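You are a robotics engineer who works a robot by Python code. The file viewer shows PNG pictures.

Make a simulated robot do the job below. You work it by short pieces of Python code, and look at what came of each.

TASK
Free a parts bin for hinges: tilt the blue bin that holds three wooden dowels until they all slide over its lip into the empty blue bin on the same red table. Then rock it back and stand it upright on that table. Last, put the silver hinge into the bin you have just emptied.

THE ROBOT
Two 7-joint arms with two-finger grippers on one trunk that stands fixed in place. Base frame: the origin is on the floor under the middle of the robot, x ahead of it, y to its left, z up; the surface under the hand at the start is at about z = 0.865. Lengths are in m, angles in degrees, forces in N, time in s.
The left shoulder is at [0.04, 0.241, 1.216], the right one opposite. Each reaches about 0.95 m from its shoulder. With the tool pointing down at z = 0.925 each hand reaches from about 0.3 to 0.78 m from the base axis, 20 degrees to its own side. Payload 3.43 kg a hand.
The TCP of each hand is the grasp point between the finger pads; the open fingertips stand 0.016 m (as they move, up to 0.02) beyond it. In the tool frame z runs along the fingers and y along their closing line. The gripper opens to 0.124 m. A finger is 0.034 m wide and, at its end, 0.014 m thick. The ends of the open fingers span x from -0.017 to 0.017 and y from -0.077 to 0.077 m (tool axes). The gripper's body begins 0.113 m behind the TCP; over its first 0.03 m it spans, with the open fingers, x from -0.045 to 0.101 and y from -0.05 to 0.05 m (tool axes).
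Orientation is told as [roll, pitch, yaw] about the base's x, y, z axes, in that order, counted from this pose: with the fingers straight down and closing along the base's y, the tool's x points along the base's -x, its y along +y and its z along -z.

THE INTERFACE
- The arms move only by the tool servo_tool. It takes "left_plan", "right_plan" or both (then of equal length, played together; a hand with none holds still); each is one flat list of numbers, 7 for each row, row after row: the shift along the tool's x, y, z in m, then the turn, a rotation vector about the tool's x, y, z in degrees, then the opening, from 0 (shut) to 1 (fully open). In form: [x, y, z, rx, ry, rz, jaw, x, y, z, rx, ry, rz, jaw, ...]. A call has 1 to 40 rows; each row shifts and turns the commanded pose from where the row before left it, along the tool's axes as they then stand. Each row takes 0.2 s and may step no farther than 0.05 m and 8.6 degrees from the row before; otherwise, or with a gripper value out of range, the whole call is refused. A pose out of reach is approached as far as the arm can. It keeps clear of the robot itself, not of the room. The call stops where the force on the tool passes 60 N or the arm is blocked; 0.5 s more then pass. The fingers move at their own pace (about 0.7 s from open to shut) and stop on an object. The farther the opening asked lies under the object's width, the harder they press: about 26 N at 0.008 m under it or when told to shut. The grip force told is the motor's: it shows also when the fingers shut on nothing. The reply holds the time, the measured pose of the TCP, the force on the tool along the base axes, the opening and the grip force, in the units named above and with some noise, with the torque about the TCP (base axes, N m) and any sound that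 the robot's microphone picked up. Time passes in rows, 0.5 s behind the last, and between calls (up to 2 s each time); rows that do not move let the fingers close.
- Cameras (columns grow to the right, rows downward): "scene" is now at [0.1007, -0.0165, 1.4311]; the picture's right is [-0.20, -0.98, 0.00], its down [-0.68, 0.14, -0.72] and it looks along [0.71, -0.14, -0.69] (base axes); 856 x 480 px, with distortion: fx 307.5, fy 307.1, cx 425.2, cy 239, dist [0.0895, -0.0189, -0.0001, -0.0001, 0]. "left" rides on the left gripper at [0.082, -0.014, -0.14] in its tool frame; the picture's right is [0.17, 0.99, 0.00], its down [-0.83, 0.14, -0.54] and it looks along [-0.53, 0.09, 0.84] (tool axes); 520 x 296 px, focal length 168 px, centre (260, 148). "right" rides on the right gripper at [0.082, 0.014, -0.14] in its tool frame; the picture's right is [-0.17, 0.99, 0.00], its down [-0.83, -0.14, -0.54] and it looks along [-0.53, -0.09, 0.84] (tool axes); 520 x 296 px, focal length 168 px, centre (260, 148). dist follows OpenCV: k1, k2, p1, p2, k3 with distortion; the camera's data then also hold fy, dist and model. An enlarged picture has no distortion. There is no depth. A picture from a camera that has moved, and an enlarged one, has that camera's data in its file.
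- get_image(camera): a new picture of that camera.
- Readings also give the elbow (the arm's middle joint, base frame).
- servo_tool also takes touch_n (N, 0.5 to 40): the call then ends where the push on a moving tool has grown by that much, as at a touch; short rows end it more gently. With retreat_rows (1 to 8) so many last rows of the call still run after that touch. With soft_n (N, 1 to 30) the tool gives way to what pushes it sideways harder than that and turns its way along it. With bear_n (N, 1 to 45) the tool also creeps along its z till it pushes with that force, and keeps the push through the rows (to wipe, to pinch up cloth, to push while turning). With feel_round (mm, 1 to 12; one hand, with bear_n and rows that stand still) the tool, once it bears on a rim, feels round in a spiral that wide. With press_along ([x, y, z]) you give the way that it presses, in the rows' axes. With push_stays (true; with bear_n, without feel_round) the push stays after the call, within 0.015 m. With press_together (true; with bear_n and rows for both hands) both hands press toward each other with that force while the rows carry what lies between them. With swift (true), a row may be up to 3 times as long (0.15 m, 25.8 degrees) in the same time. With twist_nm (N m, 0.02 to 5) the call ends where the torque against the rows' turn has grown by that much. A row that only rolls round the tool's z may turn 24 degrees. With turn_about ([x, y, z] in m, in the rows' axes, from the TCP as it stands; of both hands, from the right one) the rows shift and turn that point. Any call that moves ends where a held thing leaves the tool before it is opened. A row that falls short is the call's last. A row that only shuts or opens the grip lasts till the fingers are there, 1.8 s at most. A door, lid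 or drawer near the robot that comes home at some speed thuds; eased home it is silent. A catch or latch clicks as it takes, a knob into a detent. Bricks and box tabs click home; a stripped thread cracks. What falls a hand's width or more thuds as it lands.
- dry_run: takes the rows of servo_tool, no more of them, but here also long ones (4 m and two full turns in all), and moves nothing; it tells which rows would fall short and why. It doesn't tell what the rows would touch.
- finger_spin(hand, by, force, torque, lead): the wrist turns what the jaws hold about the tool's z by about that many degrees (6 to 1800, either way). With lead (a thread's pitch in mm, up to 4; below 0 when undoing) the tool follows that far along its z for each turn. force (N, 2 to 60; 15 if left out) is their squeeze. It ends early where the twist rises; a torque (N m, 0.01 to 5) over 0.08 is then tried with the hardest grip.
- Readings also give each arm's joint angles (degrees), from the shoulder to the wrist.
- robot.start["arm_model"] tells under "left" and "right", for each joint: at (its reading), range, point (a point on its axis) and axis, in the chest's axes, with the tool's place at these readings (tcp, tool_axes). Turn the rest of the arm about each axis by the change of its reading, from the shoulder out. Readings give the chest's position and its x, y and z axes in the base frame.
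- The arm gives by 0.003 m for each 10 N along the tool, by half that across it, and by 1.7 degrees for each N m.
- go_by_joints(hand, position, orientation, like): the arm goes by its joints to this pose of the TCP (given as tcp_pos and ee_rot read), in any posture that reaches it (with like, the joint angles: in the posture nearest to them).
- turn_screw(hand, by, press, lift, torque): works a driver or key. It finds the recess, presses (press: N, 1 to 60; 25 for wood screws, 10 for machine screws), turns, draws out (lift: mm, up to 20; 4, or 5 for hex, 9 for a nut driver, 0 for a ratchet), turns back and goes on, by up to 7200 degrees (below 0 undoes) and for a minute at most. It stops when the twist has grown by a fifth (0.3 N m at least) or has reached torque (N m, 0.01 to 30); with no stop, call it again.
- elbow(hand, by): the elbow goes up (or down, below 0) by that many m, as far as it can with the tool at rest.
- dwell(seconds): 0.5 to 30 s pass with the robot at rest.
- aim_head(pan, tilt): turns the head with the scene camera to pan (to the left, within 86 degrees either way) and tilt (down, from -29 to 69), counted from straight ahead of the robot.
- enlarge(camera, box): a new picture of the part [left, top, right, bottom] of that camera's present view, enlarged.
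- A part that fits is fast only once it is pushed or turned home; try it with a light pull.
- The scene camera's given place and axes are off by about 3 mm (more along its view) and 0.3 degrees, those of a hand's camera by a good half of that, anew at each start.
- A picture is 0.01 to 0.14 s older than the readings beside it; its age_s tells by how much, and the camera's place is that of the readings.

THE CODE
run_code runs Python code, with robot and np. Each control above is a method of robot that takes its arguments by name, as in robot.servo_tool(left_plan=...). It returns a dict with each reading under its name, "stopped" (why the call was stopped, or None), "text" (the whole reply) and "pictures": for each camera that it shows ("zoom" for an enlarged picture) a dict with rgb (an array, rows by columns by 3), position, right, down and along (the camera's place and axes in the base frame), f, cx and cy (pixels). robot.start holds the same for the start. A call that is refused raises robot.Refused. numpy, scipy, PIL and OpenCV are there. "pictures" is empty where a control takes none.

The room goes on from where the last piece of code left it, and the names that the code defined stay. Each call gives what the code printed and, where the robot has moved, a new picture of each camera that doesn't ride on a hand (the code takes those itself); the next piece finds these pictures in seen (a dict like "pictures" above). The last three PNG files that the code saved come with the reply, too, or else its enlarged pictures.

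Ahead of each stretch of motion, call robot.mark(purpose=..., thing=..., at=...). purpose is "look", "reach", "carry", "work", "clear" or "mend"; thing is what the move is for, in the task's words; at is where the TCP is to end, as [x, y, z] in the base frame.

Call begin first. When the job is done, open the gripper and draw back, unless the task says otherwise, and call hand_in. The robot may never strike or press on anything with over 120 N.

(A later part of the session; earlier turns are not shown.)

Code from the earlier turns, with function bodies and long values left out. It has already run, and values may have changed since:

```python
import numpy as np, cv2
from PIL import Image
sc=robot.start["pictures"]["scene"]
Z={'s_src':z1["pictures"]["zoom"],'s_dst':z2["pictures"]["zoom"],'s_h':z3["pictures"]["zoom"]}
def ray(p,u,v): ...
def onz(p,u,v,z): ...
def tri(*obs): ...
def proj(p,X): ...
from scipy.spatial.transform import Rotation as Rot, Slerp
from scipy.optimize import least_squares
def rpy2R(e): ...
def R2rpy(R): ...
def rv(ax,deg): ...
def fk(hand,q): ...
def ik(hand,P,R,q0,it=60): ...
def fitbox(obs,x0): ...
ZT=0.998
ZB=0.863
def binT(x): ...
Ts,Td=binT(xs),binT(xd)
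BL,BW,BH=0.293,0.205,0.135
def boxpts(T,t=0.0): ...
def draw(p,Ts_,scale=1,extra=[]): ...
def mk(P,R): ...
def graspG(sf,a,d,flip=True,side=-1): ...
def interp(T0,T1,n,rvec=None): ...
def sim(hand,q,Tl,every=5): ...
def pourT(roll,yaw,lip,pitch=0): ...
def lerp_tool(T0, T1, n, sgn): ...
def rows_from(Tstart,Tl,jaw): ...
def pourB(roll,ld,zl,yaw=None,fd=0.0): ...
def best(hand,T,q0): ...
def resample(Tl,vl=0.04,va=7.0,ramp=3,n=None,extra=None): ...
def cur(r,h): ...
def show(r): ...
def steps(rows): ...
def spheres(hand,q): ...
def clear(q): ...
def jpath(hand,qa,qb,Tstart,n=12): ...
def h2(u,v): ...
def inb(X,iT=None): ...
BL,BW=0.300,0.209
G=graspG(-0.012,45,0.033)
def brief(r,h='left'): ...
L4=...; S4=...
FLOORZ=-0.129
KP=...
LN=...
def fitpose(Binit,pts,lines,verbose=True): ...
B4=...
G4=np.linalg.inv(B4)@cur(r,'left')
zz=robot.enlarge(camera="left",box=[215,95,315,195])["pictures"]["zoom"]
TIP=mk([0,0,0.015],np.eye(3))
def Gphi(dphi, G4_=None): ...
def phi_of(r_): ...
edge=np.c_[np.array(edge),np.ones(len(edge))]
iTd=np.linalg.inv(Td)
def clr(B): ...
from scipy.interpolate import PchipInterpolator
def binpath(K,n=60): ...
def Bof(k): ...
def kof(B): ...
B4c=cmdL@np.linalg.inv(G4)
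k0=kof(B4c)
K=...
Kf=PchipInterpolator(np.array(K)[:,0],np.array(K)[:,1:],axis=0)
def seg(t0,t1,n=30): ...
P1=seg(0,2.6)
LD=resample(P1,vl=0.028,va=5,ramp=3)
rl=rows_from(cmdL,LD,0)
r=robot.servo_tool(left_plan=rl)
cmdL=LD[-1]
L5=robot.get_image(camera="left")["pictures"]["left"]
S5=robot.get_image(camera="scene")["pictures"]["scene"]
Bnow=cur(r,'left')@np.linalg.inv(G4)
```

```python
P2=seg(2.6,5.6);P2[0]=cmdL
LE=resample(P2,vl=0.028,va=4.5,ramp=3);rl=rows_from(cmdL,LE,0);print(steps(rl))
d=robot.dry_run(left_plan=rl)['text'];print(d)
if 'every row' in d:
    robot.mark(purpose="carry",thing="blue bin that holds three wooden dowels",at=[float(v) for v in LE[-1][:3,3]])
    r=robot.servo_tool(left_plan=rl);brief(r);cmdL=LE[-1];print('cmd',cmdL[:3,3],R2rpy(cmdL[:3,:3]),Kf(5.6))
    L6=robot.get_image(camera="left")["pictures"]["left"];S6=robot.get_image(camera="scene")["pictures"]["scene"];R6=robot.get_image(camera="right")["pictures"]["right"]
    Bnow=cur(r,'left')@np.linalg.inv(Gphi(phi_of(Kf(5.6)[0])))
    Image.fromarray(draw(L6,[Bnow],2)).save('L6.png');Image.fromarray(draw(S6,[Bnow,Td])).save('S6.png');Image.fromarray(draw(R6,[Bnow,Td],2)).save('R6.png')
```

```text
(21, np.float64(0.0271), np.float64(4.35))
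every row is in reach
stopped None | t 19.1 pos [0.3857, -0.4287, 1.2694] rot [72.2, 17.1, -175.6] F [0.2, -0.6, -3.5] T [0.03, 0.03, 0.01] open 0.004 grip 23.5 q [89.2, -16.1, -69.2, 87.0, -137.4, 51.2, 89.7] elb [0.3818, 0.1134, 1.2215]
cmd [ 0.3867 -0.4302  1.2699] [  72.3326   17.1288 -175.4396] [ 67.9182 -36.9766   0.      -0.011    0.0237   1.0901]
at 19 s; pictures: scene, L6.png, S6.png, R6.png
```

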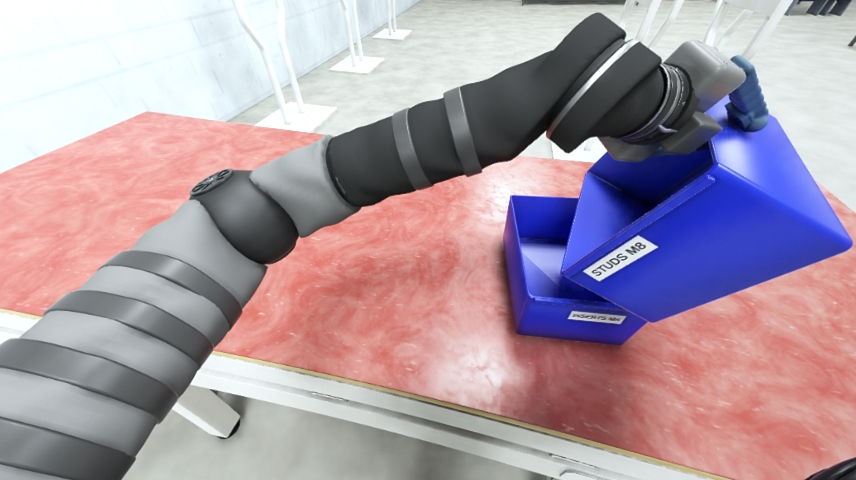

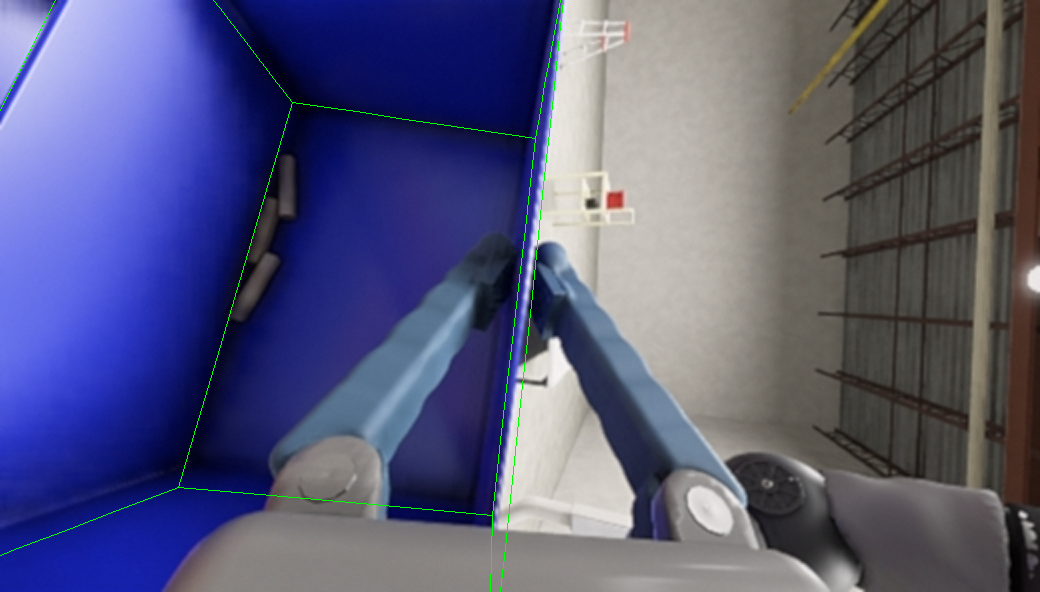

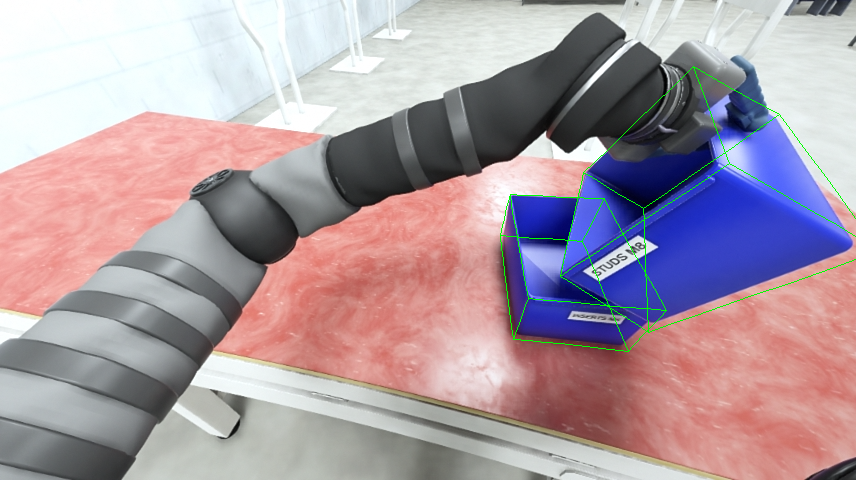

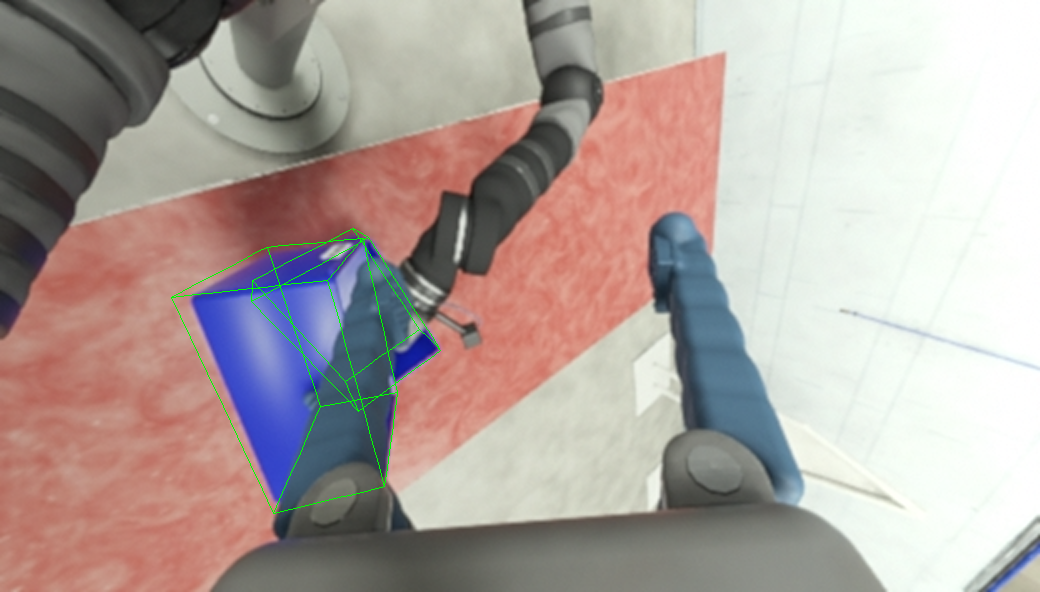

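```python
kn=Kf(5.6)
K2=np.array([[0]+list(kn),[0.7,80,-36,0,-0.015,-0.008,1.062],[1.4,91,-35,0,-0.018,-0.02,1.042],[2.2,103,-35,0,-0.018,-0.022,1.034],[3,115,-35,0,-0.018,-0.022,1.03],[3.7,125,-35,0,-0.018,-0.022,1.03]])
K2f=PchipInterpolator(K2[:,0],K2[:,1:],axis=0)
def phi2(r_): return np.interp(r_,[kn[0],95],[phi_of(kn[0]),26])
def seg2(t0,t1,n=25): return [Bof(k)@Gphi(phi2(k[0])) for k in K2f(np.linspace(t0,t1,n))]
for t in(0.5,0.9,1.2,1.5,2,3):
    k=K2f(t);T=Bof(k)@Gphi(phi2(k[0]))
    for p in(15,22,29):
        B=T@np.linalg.inv(Gphi(p));kk=kof(B)
        print('t',t,'phi',p,'roll %.0f pitch %.1f'%(kk[0],kk[2]),[inb((B@[f,BW/2,0,1])[:3],iTd).round(3).tolist() for f in(-0.08,0.02,0.12)],'clr %.3f'%clr(B)[0])
P3=seg2(0,3);P3[0]=cmdL
LF=resample(P3,vl=0.015,va=3.0,ramp=2);rl=rows_from(cmdL,LF,0);print(steps(rl))
print(robot.dry_run(left_plan=rl)['text'])
q=np.array(r['left_joint angles']);sim('left',q,LF,every=2)
```

```text
t 0.5 phi 15 roll 79 pitch -2.1 [[-0.107, 0.024, 0.065], [-0.013, -0.01, 0.069], [0.081, -0.044, 0.072]] clr 0.039
t 0.5 phi 22 roll 74 pitch 2.6 [[-0.119, 0.043, 0.079], [-0.024, 0.012, 0.075], [0.071, -0.02, 0.07]] clr 0.038
t 0.5 phi 29 roll 69 pitch 7.1 [[-0.13, 0.061, 0.096], [-0.035, 0.033, 0.084], [0.06, 0.004, 0.072]] clr 0.025
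t 0.9 phi 15 roll 87 pitch -4.1 [[-0.105, 0.002, 0.048], [-0.01, -0.031, 0.055], [0.084, -0.064, 0.062]] clr 0.044
t 0.9 phi 22 roll 82 pitch 0.7 [[-0.116, 0.024, 0.059], [-0.022, -0.008, 0.058], [0.073, -0.04, 0.057]] clr 0.041
t 0.9 phi 29 roll 77 pitch 5.5 [[-0.128, 0.044, 0.073], [-0.033, 0.014, 0.064], [0.062, -0.016, 0.054]] clr 0.032
t 1.2 phi 15 roll 94 pitch -5.6 [[-0.103, -0.012, 0.037], [-0.009, -0.043, 0.047], [0.086, -0.074, 0.057]] clr 0.033
t 1.2 phi 22 roll 89 pitch -0.7 [[-0.115, 0.011, 0.047], [-0.02, -0.02, 0.048], [0.075, -0.051, 0.049]] clr 0.045
t 1.2 phi 29 roll 84 pitch 4.2 [[-0.126, 0.033, 0.059], [-0.031, 0.002, 0.052], [0.064, -0.028, 0.044]] clr 0.034
t 1.5 phi 15 roll 100 pitch -6.9 [[-0.1, -0.022, 0.032], [-0.006, -0.052, 0.044], [0.089, -0.082, 0.056]] clr 0.025
t 1.5 phi 22 roll 95 pitch -2.1 [[-0.112, 0.002, 0.039], [-0.017, -0.029, 0.042], [0.078, -0.06, 0.046]] clr 0.037
t 1.5 phi 29 roll 90 pitch 2.8 [[-0.123, 0.025, 0.049], [-0.028, -0.006, 0.044], [0.067, -0.037, 0.039]] clr 0.037
t 2 phi 15 roll 108 pitch -7.5 [[-0.099, -0.028, 0.03], [-0.004, -0.056, 0.043], [0.091, -0.084, 0.056]] clr 0.023
t 2 phi 22 roll 103 pitch -2.8 [[-0.111, -0.003, 0.034], [-0.015, -0.034, 0.039], [0.08, -0.064, 0.043]] clr 0.031
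t 2 phi 29 roll 98 pitch 2.1 [[-0.122, 0.02, 0.041], [-0.027, -0.011, 0.037], [0.068, -0.042, 0.034]] clr 0.032
t 3 phi 15 roll 123 pitch -6.9 [[-0.099, -0.029, 0.033], [-0.003, -0.054, 0.045], [0.093, -0.079, 0.057]] clr 0.026
t 3 phi 22 roll 118 pitch -2.6 [[-0.111, -0.004, 0.031], [-0.015, -0.033, 0.036], [0.08, -0.062, 0.04]] clr 0.029
t 3 phi 29 roll 113 pitch 2.0 [[-0.121, 0.021, 0.033], [-0.027, -0.011, 0.03], [0.068, -0.043, 0.026]] clr 0.025
(21, np.float64(0.0109), np.float64(2.96))
every row is in reach
1 [  87.  -16.  -69.   88. -139.   49.   92.] err 0.0000 elb [0.39 0.11 1.21] wr [ 0.35 -0.2   1.33] d 0.548
3 [  81.  -16.  -68.   89. -143.   45.   94.] err 0.0000 elb [0.38 0.11 1.17] wr [ 0.36 -0.19  1.3 ] d 0.544
5 [  75.  -16.  -67.   90. -147.   40.   97.] err 0.0000 elb [0.38 0.12 1.14] wr [ 0.36 -0.19  1.28] d 0.539
7 [  69.  -15.  -65.   91. -150.   36.   99.] err 0.0000 elb [0.37 0.12 1.1 ] wr [ 0.37 -0.18  1.25] d 0.535
9 [  63.  -15.  -64.   92. -152.   31.  100.] err 0.0000 elb [0.36 0.12 1.07] wr [ 0.37 -0.17  1.23] d 0.532
11 [  58.  -14.  -63.   92. -152.   25.  100.] err 0.0000 elb [0.34 0.12 1.04] wr [ 0.38 -0.17  1.2 ] d 0.530
13 [  54.  -13.  -62.   92. -150.   19.  101.] err 0.0000 elb [0.33 0.13 1.02] wr [ 0.39 -0.16  1.18] d 0.530
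15 [  51.  -12.  -61.   93. -147.   14.  103.] err 0.0000 elb [0.32 0.14 1.  ] wr [ 0.39 -0.15  1.16] d 0.528
17 [  48.  -10.  -60.   93. -144.    8.  105.] err 0.0000 elb [0.31 0.15 0.99] wr [ 0.4  -0.14  1.14] d 0.529
19 [  46.   -9.  -60.   92. -141.    3.  107.] err 0.0000 elb [0.31 0.16 0.98] wr [ 0.41 -0.13  1.12] d 0.530
20 [  45.   -9.  -60.   92. -141.    2.  107.] err 0.0000 elb [0.31 0.16 0.98] wr [ 0.41 -0.13  1.12] d 0.530
at 19 s; pictures: scene
```

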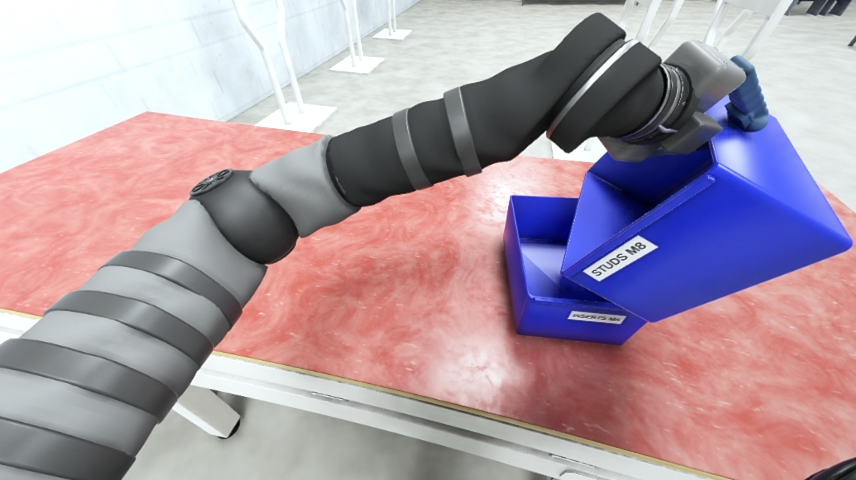

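```python
K2[1:,4]=-0.011
K2f=PchipInterpolator(K2[:,0],K2[:,1:],axis=0)
P3=seg2(0,3);P3[0]=cmdL
LF=resample(P3,vl=0.015,va=3.0,ramp=2);rl=rows_from(cmdL,LF,0)
robot.mark(purpose="work",thing="blue bin that holds three wooden dowels: pour into the empty blue bin",at=[float(v) for v in LF[-1][:3,3]])
r=robot.servo_tool(left_plan=rl);brief(r);cmdL=LF[-1];print('cmd',cmdL[:3,3],R2rpy(cmdL[:3,:3]))
L7=robot.get_image(camera="left")["pictures"]["left"];S7=robot.enlarge(camera="scene",box=[470,130,760,370])["pictures"]["zoom"];R7=robot.enlarge(camera="right",box=[100,100,240,230])["pictures"]["zoom"]
Bnow=cur(r,'left')@np.linalg.inv(Gphi(26))
Image.fromarray(draw(L7,[Bnow],2)).save('L7.png');Image.fromarray(draw(S7,[])).save('S7.png');Image.fromarray(draw(R7,[],2)).save('R7.png')
```

```text
stopped None | t 23.7 pos [0.4711, -0.3417, 1.2268] rot [118.5, -15.2, -172.9] F [-0.2, 0.3, -3.6] T [0.23, -0.14, 0.01] open 0.0049 grip 24.1 q [47.7, -8.4, -60.8, 90.3, -134.1, -0.7, 103.4] elb [0.3152, 0.1602, 0.985]
  >> heard: thud, thud, thud
cmd [ 0.4702 -0.3424  1.2283] [ 118.5704  -15.2787 -172.8624]
at 24 s; pictures: scene, L7.png, S7.png, R7.png
```

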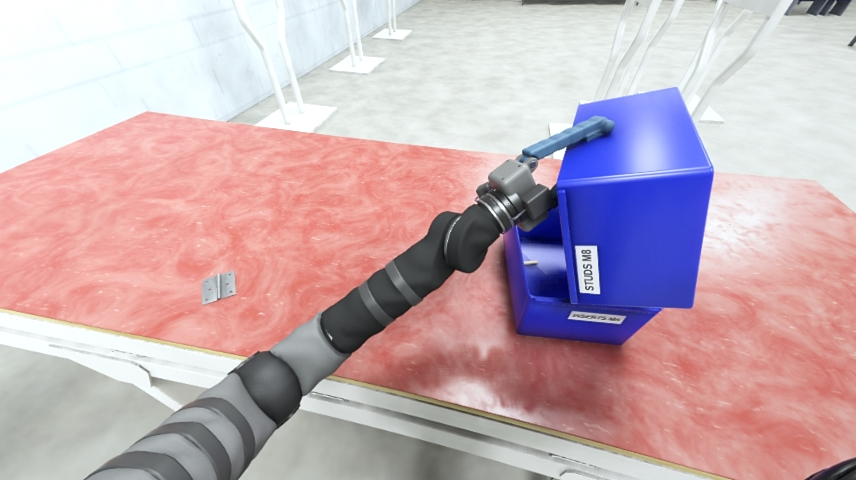

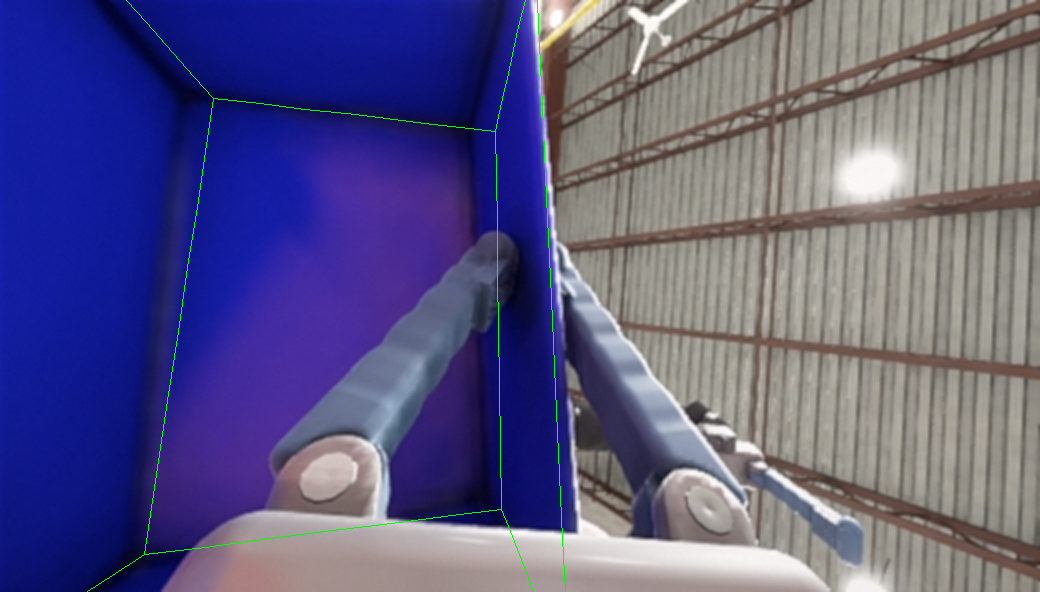

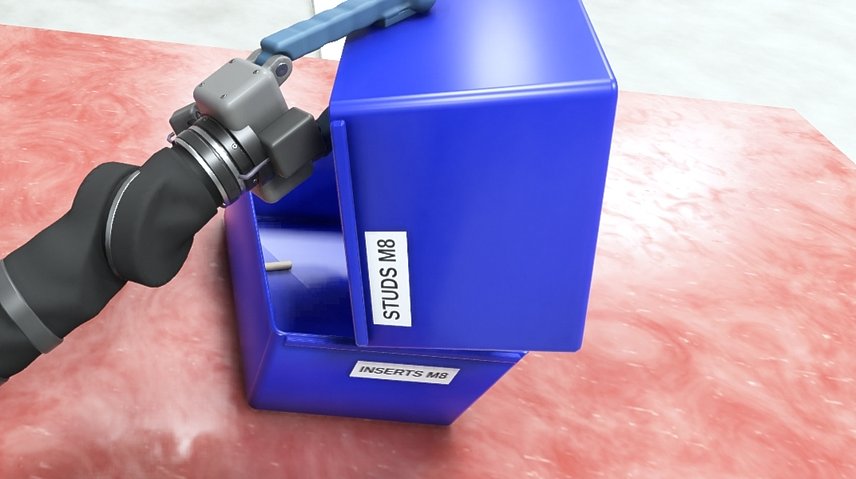

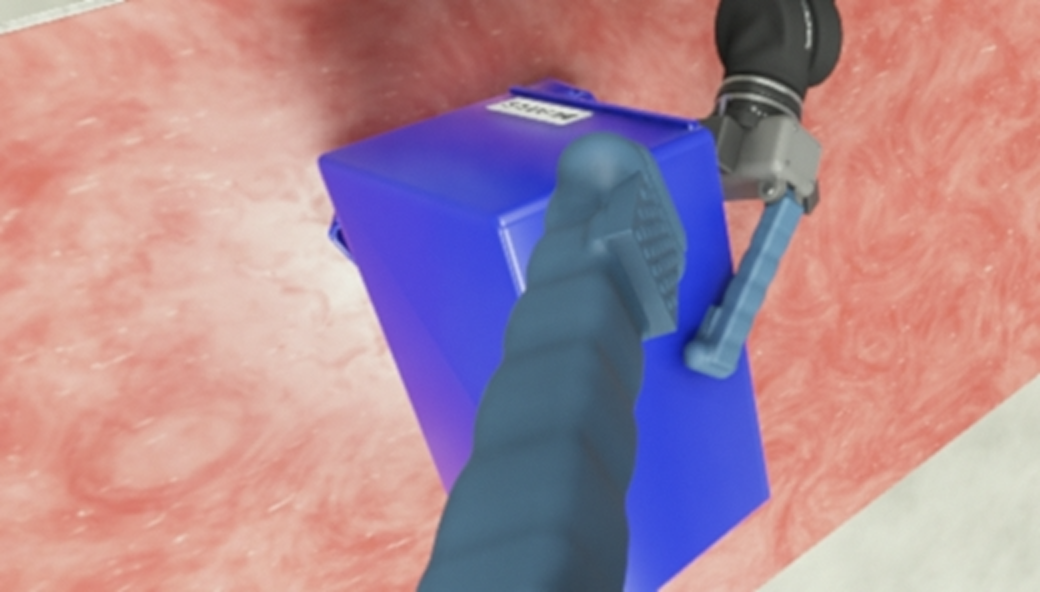

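```python
Tset=mk([0.695,0.045,ZT],rv([0,0,1],-20));ks_=kof(Tset);print(np.round(ks_,3))
kn=K2f(3)
K3=np.array([[0]+list(kn),[1,92,-35,0,-0.011,-0.012,1.055],[2,68,-37,0,-0.008,0.04,1.10],[3.1,45,-35,0,0.02,0.18,1.145],[4.4,20,-28,0,0.06,0.42,1.135],[5.3,5,-22,0,0.095,0.555,1.085],[6,0,-20,0,ks_[3],ks_[4],ZT+0.03]])
K3f=PchipInterpolator(K3[:,0],K3[:,1:],axis=0)
def phi3(r_): return np.interp(r_,[38,68,95],[0,14.4,26])
tt=np.linspace(0,6,49);P4=[Bof(k)@Gphi(phi3(k[0])) for k in K3f(tt)];print(np.abs(P4[0]-cmdL).max());P4[0]=cmdL
q=np.array(r['left_joint angles'])
for i,(k,T) in enumerate(zip(K3f(tt),P4)):
    q,e=ik('left',T[:3,3],T[:3,:3],q)
    if i%3==0: print(np.round(k[[0,4,5]],2),q.round(),'%.3f'%e,[np.round(clr(T@np.linalg.inv(Gphi(np.clip(phi3(k[0])+dp,-2,30))))[0],3).item() for dp in(-9,0,9)],'%.3f'%clr(T@np.linalg.inv(G4))[1])
LG=resample(P4,vl=0.032,va=5.0,ramp=3);rl=rows_from(cmdL,LG,0);print(steps(rl))
print(robot.dry_run(left_plan=rl)['text'])
```

```text
[ -0.    -20.      0.      0.105   0.582   0.998]
3.3306690738754696e-16
[115.    -0.02   1.03] [  47.   -9.  -60.   91. -135.    0.  103.] 0.000 [0.026, 0.032, 0.023] 0.163
[106.49  -0.02   1.04] [  50.  -11.  -59.   92. -140.   11.   99.] 0.000 [0.029, 0.039, 0.032] 0.158
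[97.84 -0.02  1.05] [  54.  -13.  -60.   92. -145.   20.   96.] 0.000 [0.034, 0.049, 0.043] 0.156
[89.03 -0.01  1.06] [  62.  -15.  -61.   92. -148.   31.   95.] 0.000 [0.043, 0.059, 0.046] 0.159
[79.86  0.01  1.08] [  74.  -14.  -64.   91. -145.   42.   93.] 0.000 [0.052, 0.054, 0.039] 0.171
[70.85  0.03  1.09] [  85.  -14.  -66.   89. -138.   51.   88.] 0.000 [0.046, 0.052, 0.038] 0.171
[62.52  0.06  1.11] [  95.  -14.  -68.   87. -133.   59.   83.] 0.000 [0.042, 0.052, 0.042] 0.170
[54.63  0.11  1.13] [ 103.  -13.  -70.   85. -128.   67.   77.] 0.000 [0.042, 0.056, 0.051] 0.177
[47.01  0.16  1.14] [ 109.  -11.  -73.   85. -125.   74.   71.] 0.000 [0.042, 0.054, 0.054] 0.180
[39.5   0.23  1.14] [ 113.   -9.  -78.   87. -125.   80.   68.] 0.000 [0.041, 0.042, 0.062] 0.176
[32.13  0.3   1.14] [ 115.   -4.  -83.   92. -126.   82.   66.] 0.000 [0.07, 0.075, 0.091] 0.165
[25.    0.37  1.14] [ 115.    1.  -89.   96. -129.   84.   64.] 0.000 [0.094, 0.095, 0.099] 0.153
[18.18  0.44  1.13] [ 115.    4.  -95.   99. -132.   84.   62.] 0.000 [0.1, 0.102, 0.118] 0.142
[11.16  0.5   1.11] [ 114.    7. -102.   99. -137.   83.   61.] 0.000 [0.15, 0.155, 0.181] 0.119
[5.53 0.55 1.09] [ 111.    7. -109.   98. -142.   83.   61.] 0.000 [0.212, 0.218, 0.236] 0.091
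[2.09 0.57 1.06] [ 109.    6. -113.   96. -146.   82.   63.] 0.000 [0.244, 0.249, 0.255] 0.063
[-0.    0.58  1.03] [ 105.    4. -116.   94. -150.   82.   65.] 0.000 [0.26, 0.265, 0.258] 0.030
(37, np.float64(0.0311), np.float64(4.86))
every row is in reach
at 24 s; pictures: scene
```

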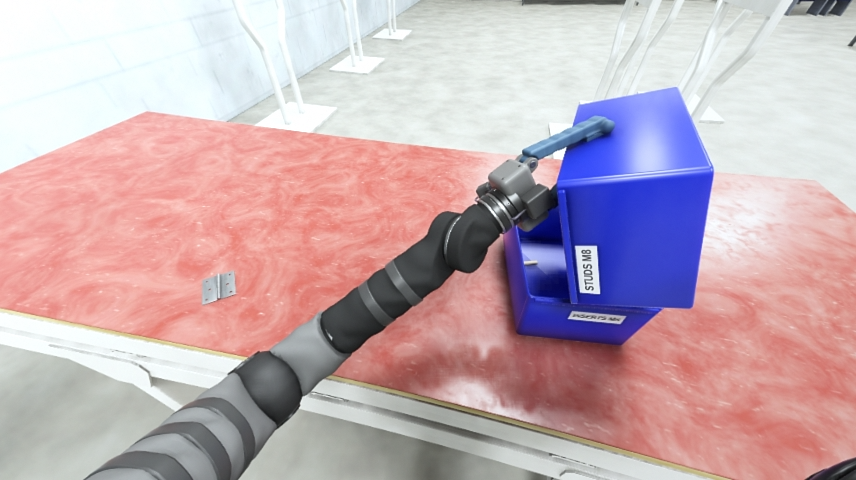

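```python
robot.mark(purpose="carry",thing="emptied blue bin: rock it back and stand it upright on the red table",at=[float(v) for v in (Tset@G4)[:3,3]])
r=robot.servo_tool(left_plan=rl);brief(r);cmdL=LG[-1];print('cmd',cmdL[:3,3],R2rpy(cmdL[:3,:3]))
L8=robot.get_image(camera="left")["pictures"]["left"];S8=robot.enlarge(camera="scene",box=[240,140,460,320])["pictures"]["zoom"];R8=robot.enlarge(camera="right",box=[120,110,230,210])["pictures"]["zoom"]
Bnow=cur(r,'left')@np.linalg.inv(G4)
Image.fromarray(draw(L8,[Bnow],2)).save('L8.png');Image.fromarray(draw(S8,[Bnow])).save('S8.png');Image.fromarray(draw(R8,[],2)).save('R8.png')
```

```text
stopped None | t 31.8 pos [0.6475, -0.0488, 0.9948] rot [-17.0, 44.4, 157.5] F [-0.1, 0.3, -2.8] T [-0.36, 0.17, -0.02] open 0.0049 grip 24.1 q [106.9, 3.8, -118.8, 93.9, -147.3, 78.5, 67.5] elb [0.3966, 0.2405, 1.3078]
cmd [ 0.6485 -0.0511  0.9956] [-17.6431  44.2611 157.2234]
at 32 s; pictures: scene, L8.png, S8.png, R8.png
```

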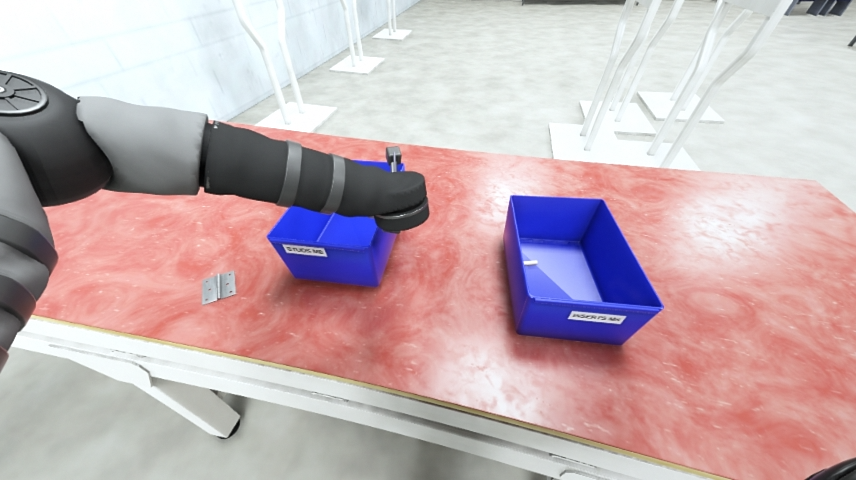

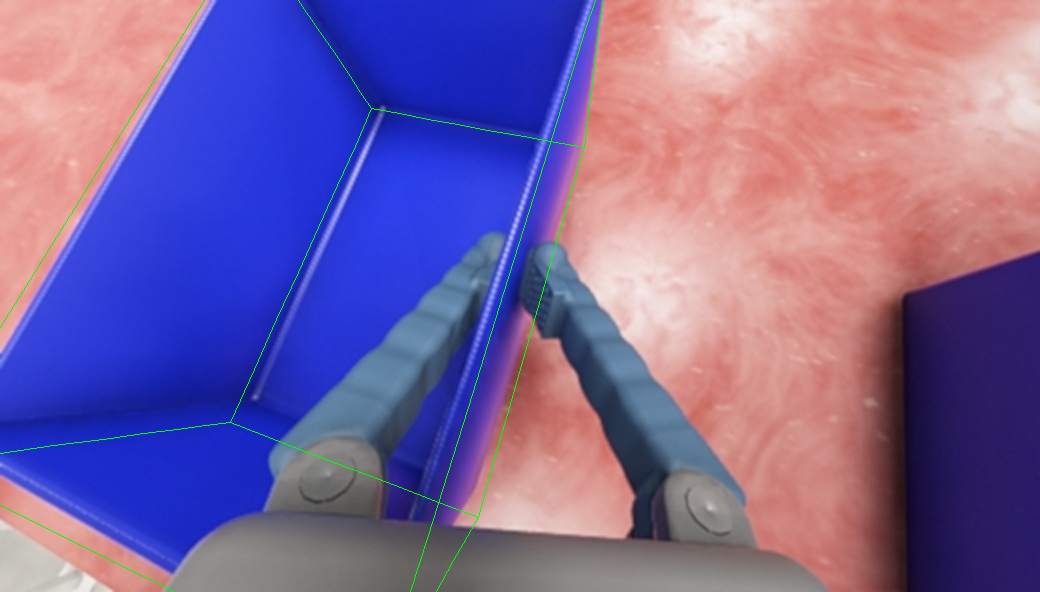

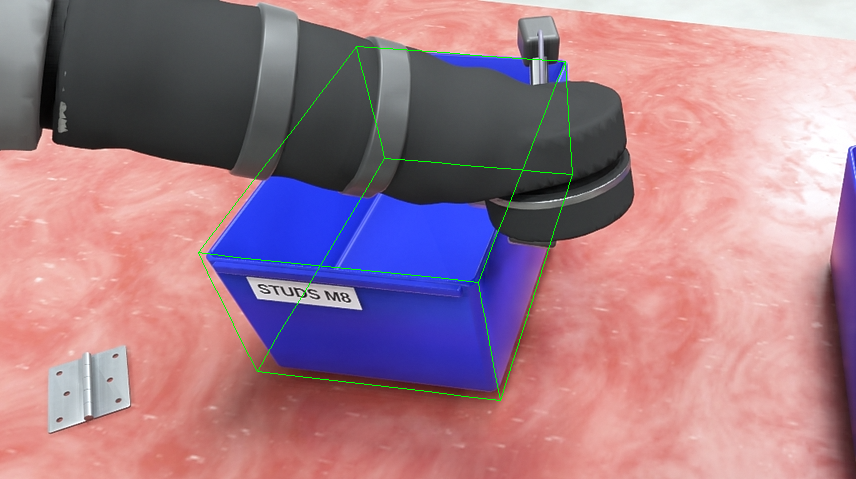

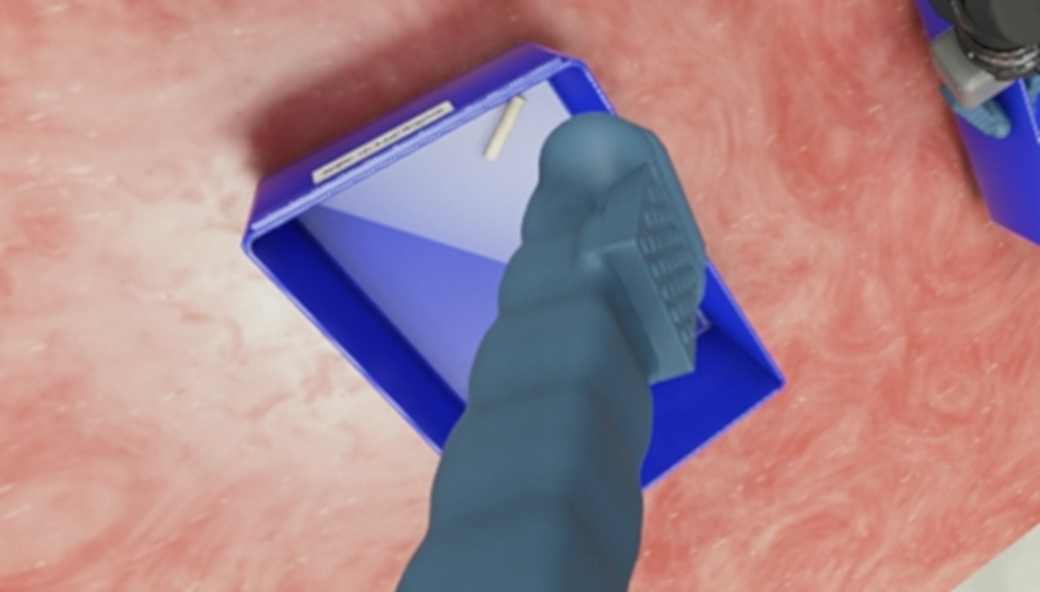

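```python
B8=fitpose(Bnow,[('fBL',L8,*h2(383,108)),('fFL',L8,*h2(255,398)),('rBR',S8,567,63),('bFR',S8,496,392),('bFL',S8,277,365),('rFR',S8,478,281),('rFL',S8,206,256)],
  [('L',L8,*h2(215,0)),('L',L8,*h2(0,359)),('F',L8,*h2(0,465)),('F',L8,*h2(178,570)),('R',L8,*h2(588,0)),('R',L8,*h2(414,518))])
print([(n,(B8@np.r_[KP[n],1])[2].round(4)) for n in('bBR','bFR','bFL','bBL')])
G8=np.linalg.inv(B8)@cur(r,'left')
yaw8=Rot.from_matrix(B8[:3,:3]).as_euler('xyz',degrees=True)[2]
Rlev=rv([0,0,1],yaw8)@B8[:3,:3].T
print('level by',np.degrees(Rot.from_matrix(Rlev).as_rotvec()),'tcp depth',G8[:3,3])
```

```text
max res 0.0037 center [0.6972 0.0465 1.0233] rpy [ -1.2  -1.6 -21.1]
[('bBR', np.float64(0.8942)), ('bFR', np.float64(0.8864)), ('bFL', np.float64(0.8825)), ('bBL', np.float64(0.8903))]
level by [1.6475 1.0328 0.0158] tcp depth [-0.0128 -0.1062 -0.0303]
at 32 s; pictures: none, as the robot has not moved
```

```python
Ta=cmdL.copy();Ta[:3,:3]=Rlev@cmdL[:3,:3];Ta[2,3]=0.976
Tb=Ta.copy();Tb[2,3]=0.964
LH=interp(cmdL,Ta,4)+interp(Ta,Tb,4)
r=robot.servo_tool(left_plan=rows_from(cmdL,LH,0),touch_n=6);brief(r)
L9=robot.get_image(camera="left")["pictures"]["left"];S9=robot.enlarge(camera="scene",box=[240,140,460,320])["pictures"]["zoom"]
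Bnow=cur(r,'left')@np.linalg.inv(G8)
Image.fromarray(draw(L9,[Bnow],2)).save('L9.png');Image.fromarray(draw(S9,[Bnow])).save('S9.png')
```

```text
stopped None | t 33.8 pos [0.6486, -0.0503, 0.9645] rot [-19.7, 42.7, 155.7] F [0.1, -0.1, -0.1] T [-0.11, 0.15, -0.05] open 0.0049 grip 23.6 q [104.3, 1.6, -120.7, 91.5, -148.2, 78.9, 67.1] elb [0.4007, 0.2262, 1.2901]
at 34 s; pictures: scene, L9.png, S9.png
```

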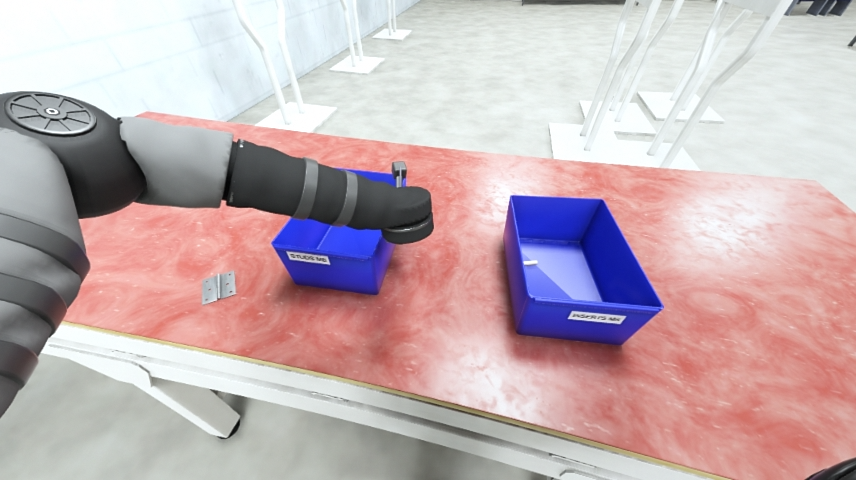

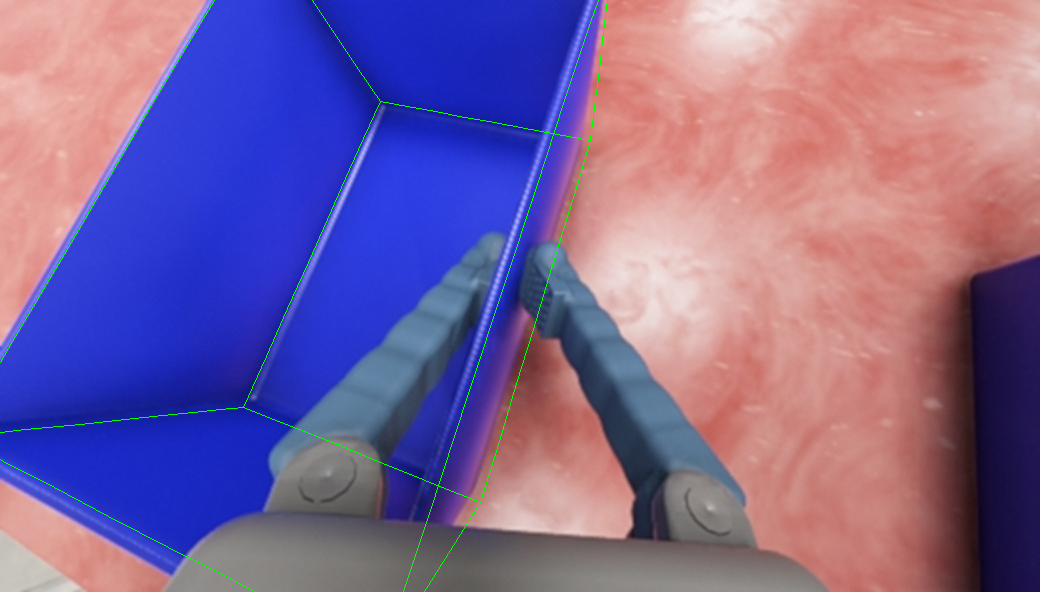

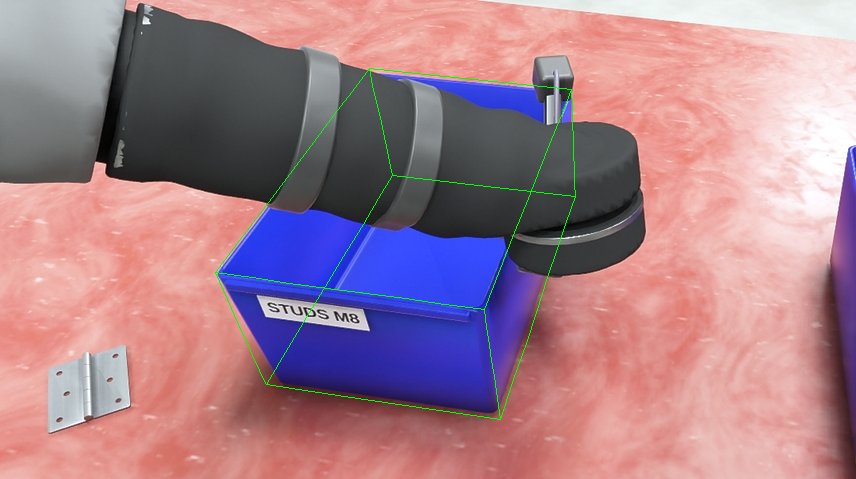

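```python
cmdL=Tb
Z['s_h2']=robot.enlarge(camera="scene",box=[190,262,250,312])["pictures"]["zoom"]
Image.fromarray(Z['s_h2']['rgb']).save('h1.png')
for n in('l_h','r_h'): Image.fromarray(cv2.resize(Z[n]['rgb'],None,fx=2,fy=2,interpolation=cv2.INTER_CUBIC)).save(n+'.png')
```

```text
at 34 s; pictures: h1.png, l_h.png, r_h.png
```

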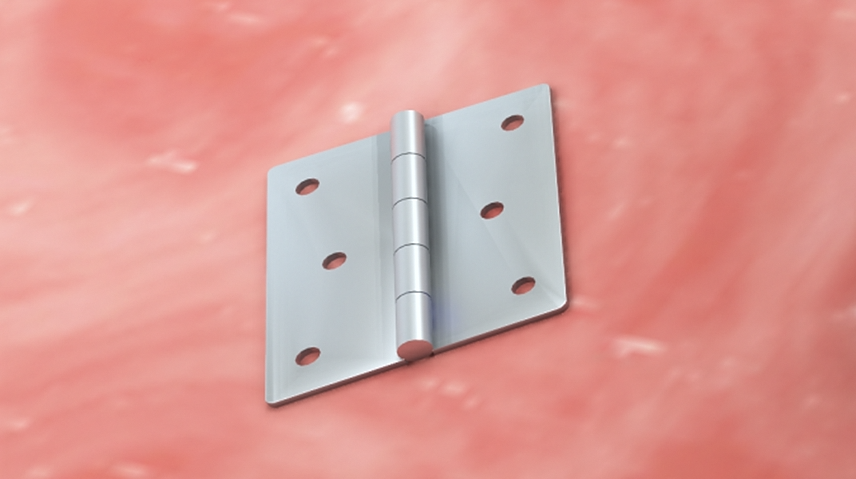

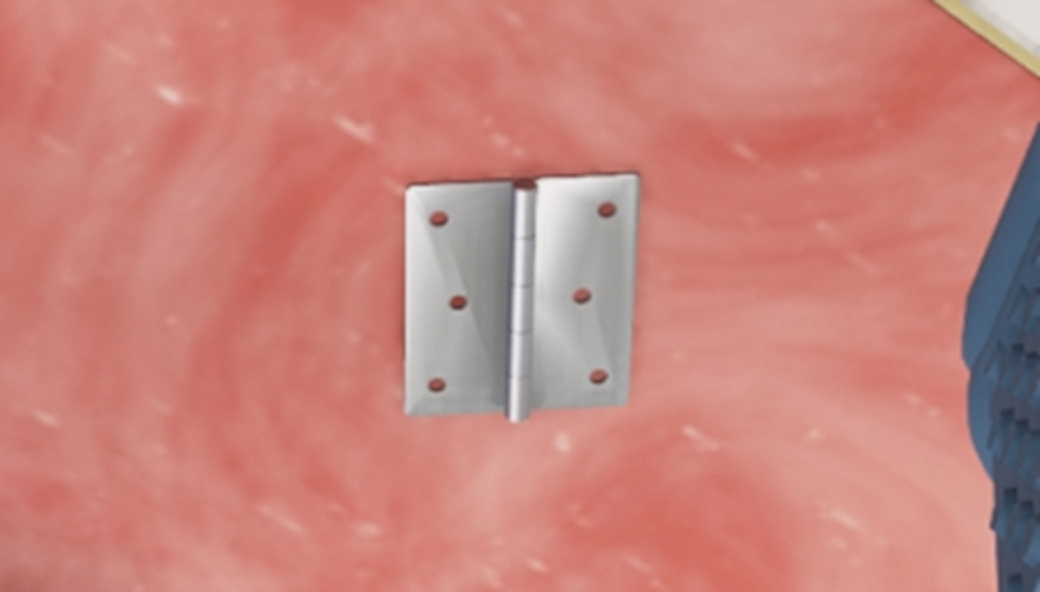

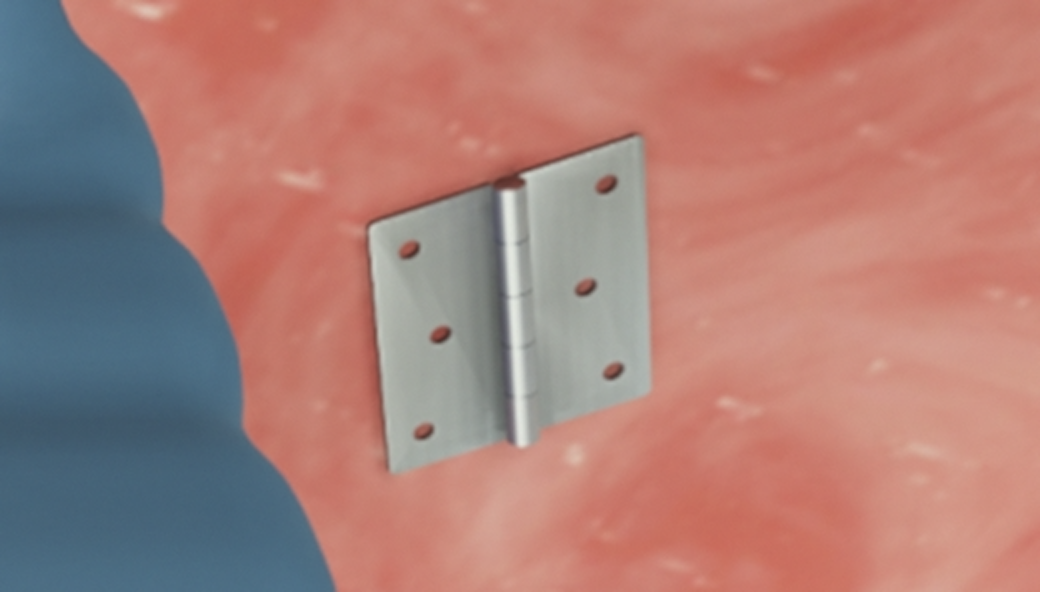

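```python
HS,HL,HR=Z['s_h2'],Z['l_h'],Z['r_h']
holes=dict(FL=((307,356),(606,210),(606,184)),BL=((307,187),(598,376),(613,371)),FR=((524,286),(438,218),(409,250)),BR=((512,122),(436,384),(424,431)))
HP={}
for n,(a,b,c) in holes.items():
    X,e=tri((HS,*a),(HL,*h2(*b)),(HR,*h2(*c)));print(n,X,e,'on plane',onz(HS,*a,0.866),onz(HL,*h2(*b),0.866));HP[n]=(onz(HS,*a,0.866)+onz(HL,*h2(*b),0.866))/2
hc=np.mean(list(HP.values()),0);hd=HP['BL']+HP['BR']-HP['FL']-HP['FR'];hyaw=np.degrees(np.arctan2(hd[1],hd[0]));print(hc,hyaw)
print('knuckle end',tri((HS,414,350),(HL,*h2(525,186)),(HR,*h2(510,184))))
Bs=cur(r,'left')@np.linalg.inv(G8);print(Bs[:3,3]);Bs=mk([Bs[0,3],Bs[1,3],ZT],rv([0,0,1],Rot.from_matrix(Bs[:3,:3]).as_euler('xyz',degrees=True)[2]))
print('hinge in bin frame',inb(hc,np.linalg.inv(Bs)))
def downR(xaz):
    x=np.array([np.cos(np.radians(xaz)),np.sin(np.radians(xaz)),0]);z=np.array([0,0,-1.]);return np.c_[x,np.cross(z,x),z]
for xaz in(hyaw-90,hyaw+90):
    Th=mk([hc[0],hc[1],0.885],downR(xaz));Thp=Th.copy();Thp[2,3]=0.97
    Tu=cmdL.copy();Tu[:3,3]+=Bs[:3,:3]@[-0.03,0,0.10]
    Tm=mk([0.61,0.25,1.08],downR(xaz))
    seq=interp(cmdL,Tu,2)+lerp_tool(Tu,Tm,8,0)+[Thp,Th]
    Tpl=mk((Bs@[-0.03,0,-0.11,1])[:3],downR(-21));Tpl2=Tpl.copy();Tpl2[2,3]=1.06
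    seq+=[Tm]+interp(Tm,Tpl2,4)+[Tpl]
    print(xaz,robot.dry_run(left_plan=rows_from(cmdL,seq,0.5))['text'])
    sim('left',np.array(r['left_joint angles']),seq,every=3)
```

```text
FL [0.5933 0.3598 0.8642] [0.0021 0.0028 0.0008] on plane [0.5898 0.3595 0.866 ] [0.595 0.358 0.866]
BL [0.6466 0.3741 0.8637] [0.0021 0.0027 0.0006] on plane [0.6422 0.3734 0.866 ] [0.6477 0.3722 0.866 ]
FR [0.6049 0.3166 0.8638] [0.002  0.0027 0.0006] on plane [0.6008 0.316  0.866 ] [0.6062 0.3148 0.866 ]
BR [0.6573 0.3304 0.8646] [0.002  0.0027 0.0007] on plane [0.6538 0.3303 0.866 ] [0.6591 0.3289 0.866 ]
[0.6243 0.3441 0.866 ] 14.951554067266073
knuckle end (array([0.5897, 0.3361, 0.8651]), array([0.0021, 0.0029, 0.0008]))
[0.6986 0.0437 0.9964]
hinge in bin frame [-0.1775  0.2535 -0.132 ]
twist 58.78408069184102
-75.04844593273393 every row is in reach
2 [ 117.   12. -116.  101. -132.   80.   49.] err 0.0001 elb [0.37 0.29 1.37] wr [ 0.46 -0.01  1.25] d 0.492
5 [ 121.   25. -118.   98. -108.   77.    3.] err 0.0001 elb [0.34 0.37 1.38] wr [0.52 0.1  1.3 ] d 0.506
8 [ 122.   32. -123.   85.  -92.   89.  -51.] err 0.0000 elb [0.32 0.41 1.37] wr [0.59 0.21 1.32] d 0.557
11 [ 103.   39. -128.   73.  -92.   76.  -70.] err 0.0000 elb [0.34 0.45 1.26] wr [0.62 0.34 1.13] d 0.598
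14 [ 117.   19. -123.   68.  -86.   95.  -38.] err 0.0000 elb [0.37 0.34 1.36] wr [0.64 0.15 1.32] d 0.614
17 [  96.    3. -123.   49.  -87.   83.   -5.] err 0.0001 elb [0.41 0.23 1.23] wr [0.67 0.05 1.13] d 0.662
twist -121.21591930815897
104.95155406726607 every row is in reach
2 [ 114.   13. -112.  101. -137.   85.   69.] err 0.0000 elb [0.38 0.3  1.35] wr [ 0.46 -0.01  1.25] d 0.492
5 [ 109.   29. -102.   98. -124.   93.   87.] err 0.0000 elb [0.36 0.39 1.32] wr [0.52 0.1  1.3 ] d 0.506
8 [ 108.   37. -101.   85. -114.  106.  103.] err 0.0000 elb [0.34 0.44 1.31] wr [0.59 0.21 1.32] d 0.557
11 [  89.   44. -103.   73. -114.   92.  107.] err 0.0000 elb [0.33 0.47 1.2 ] wr [0.62 0.34 1.13] d 0.599
14 [ 107.   23. -105.   68. -107.  108.   50.] err 0.0000 elb [0.38 0.36 1.31] wr [0.64 0.15 1.32] d 0.614
17 [  90.    6. -108.   49. -105.   91.   -6.] err 0.0001 elb [0.41 0.25 1.21] wr [0.67 0.05 1.13] d 0.662
at 34 s; pictures: scene
```

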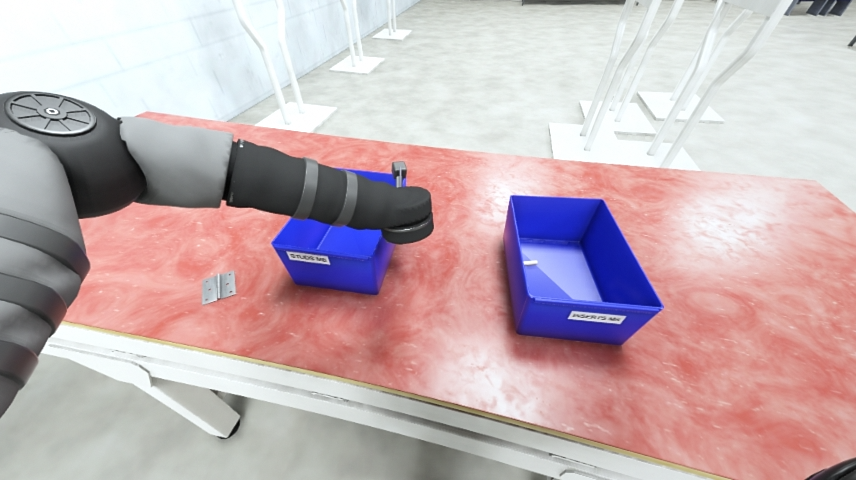

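```python
a=robot.enlarge(camera="scene",box=[500,225,620,315])["pictures"]["zoom"];Image.fromarray(a['rgb']).save('a.png')
b=robot.enlarge(camera="right",box=[150,115,225,195])["pictures"]["zoom"];Image.fromarray(draw(b,[Td],2)).save('b.png')
print(inb(onz(sc,537,262,0.872),iTd),inb(onz(sc,524,264,0.872),iTd),inb(onz(R8,*h2(505,128),0.872),iTd))
```

```text
[ 0.0533  0.0261 -0.126 ] [ 0.0436  0.0577 -0.126 ] [-0.0941  0.0504 -0.126 ]
at 34 s; pictures: a.png, b.png
```

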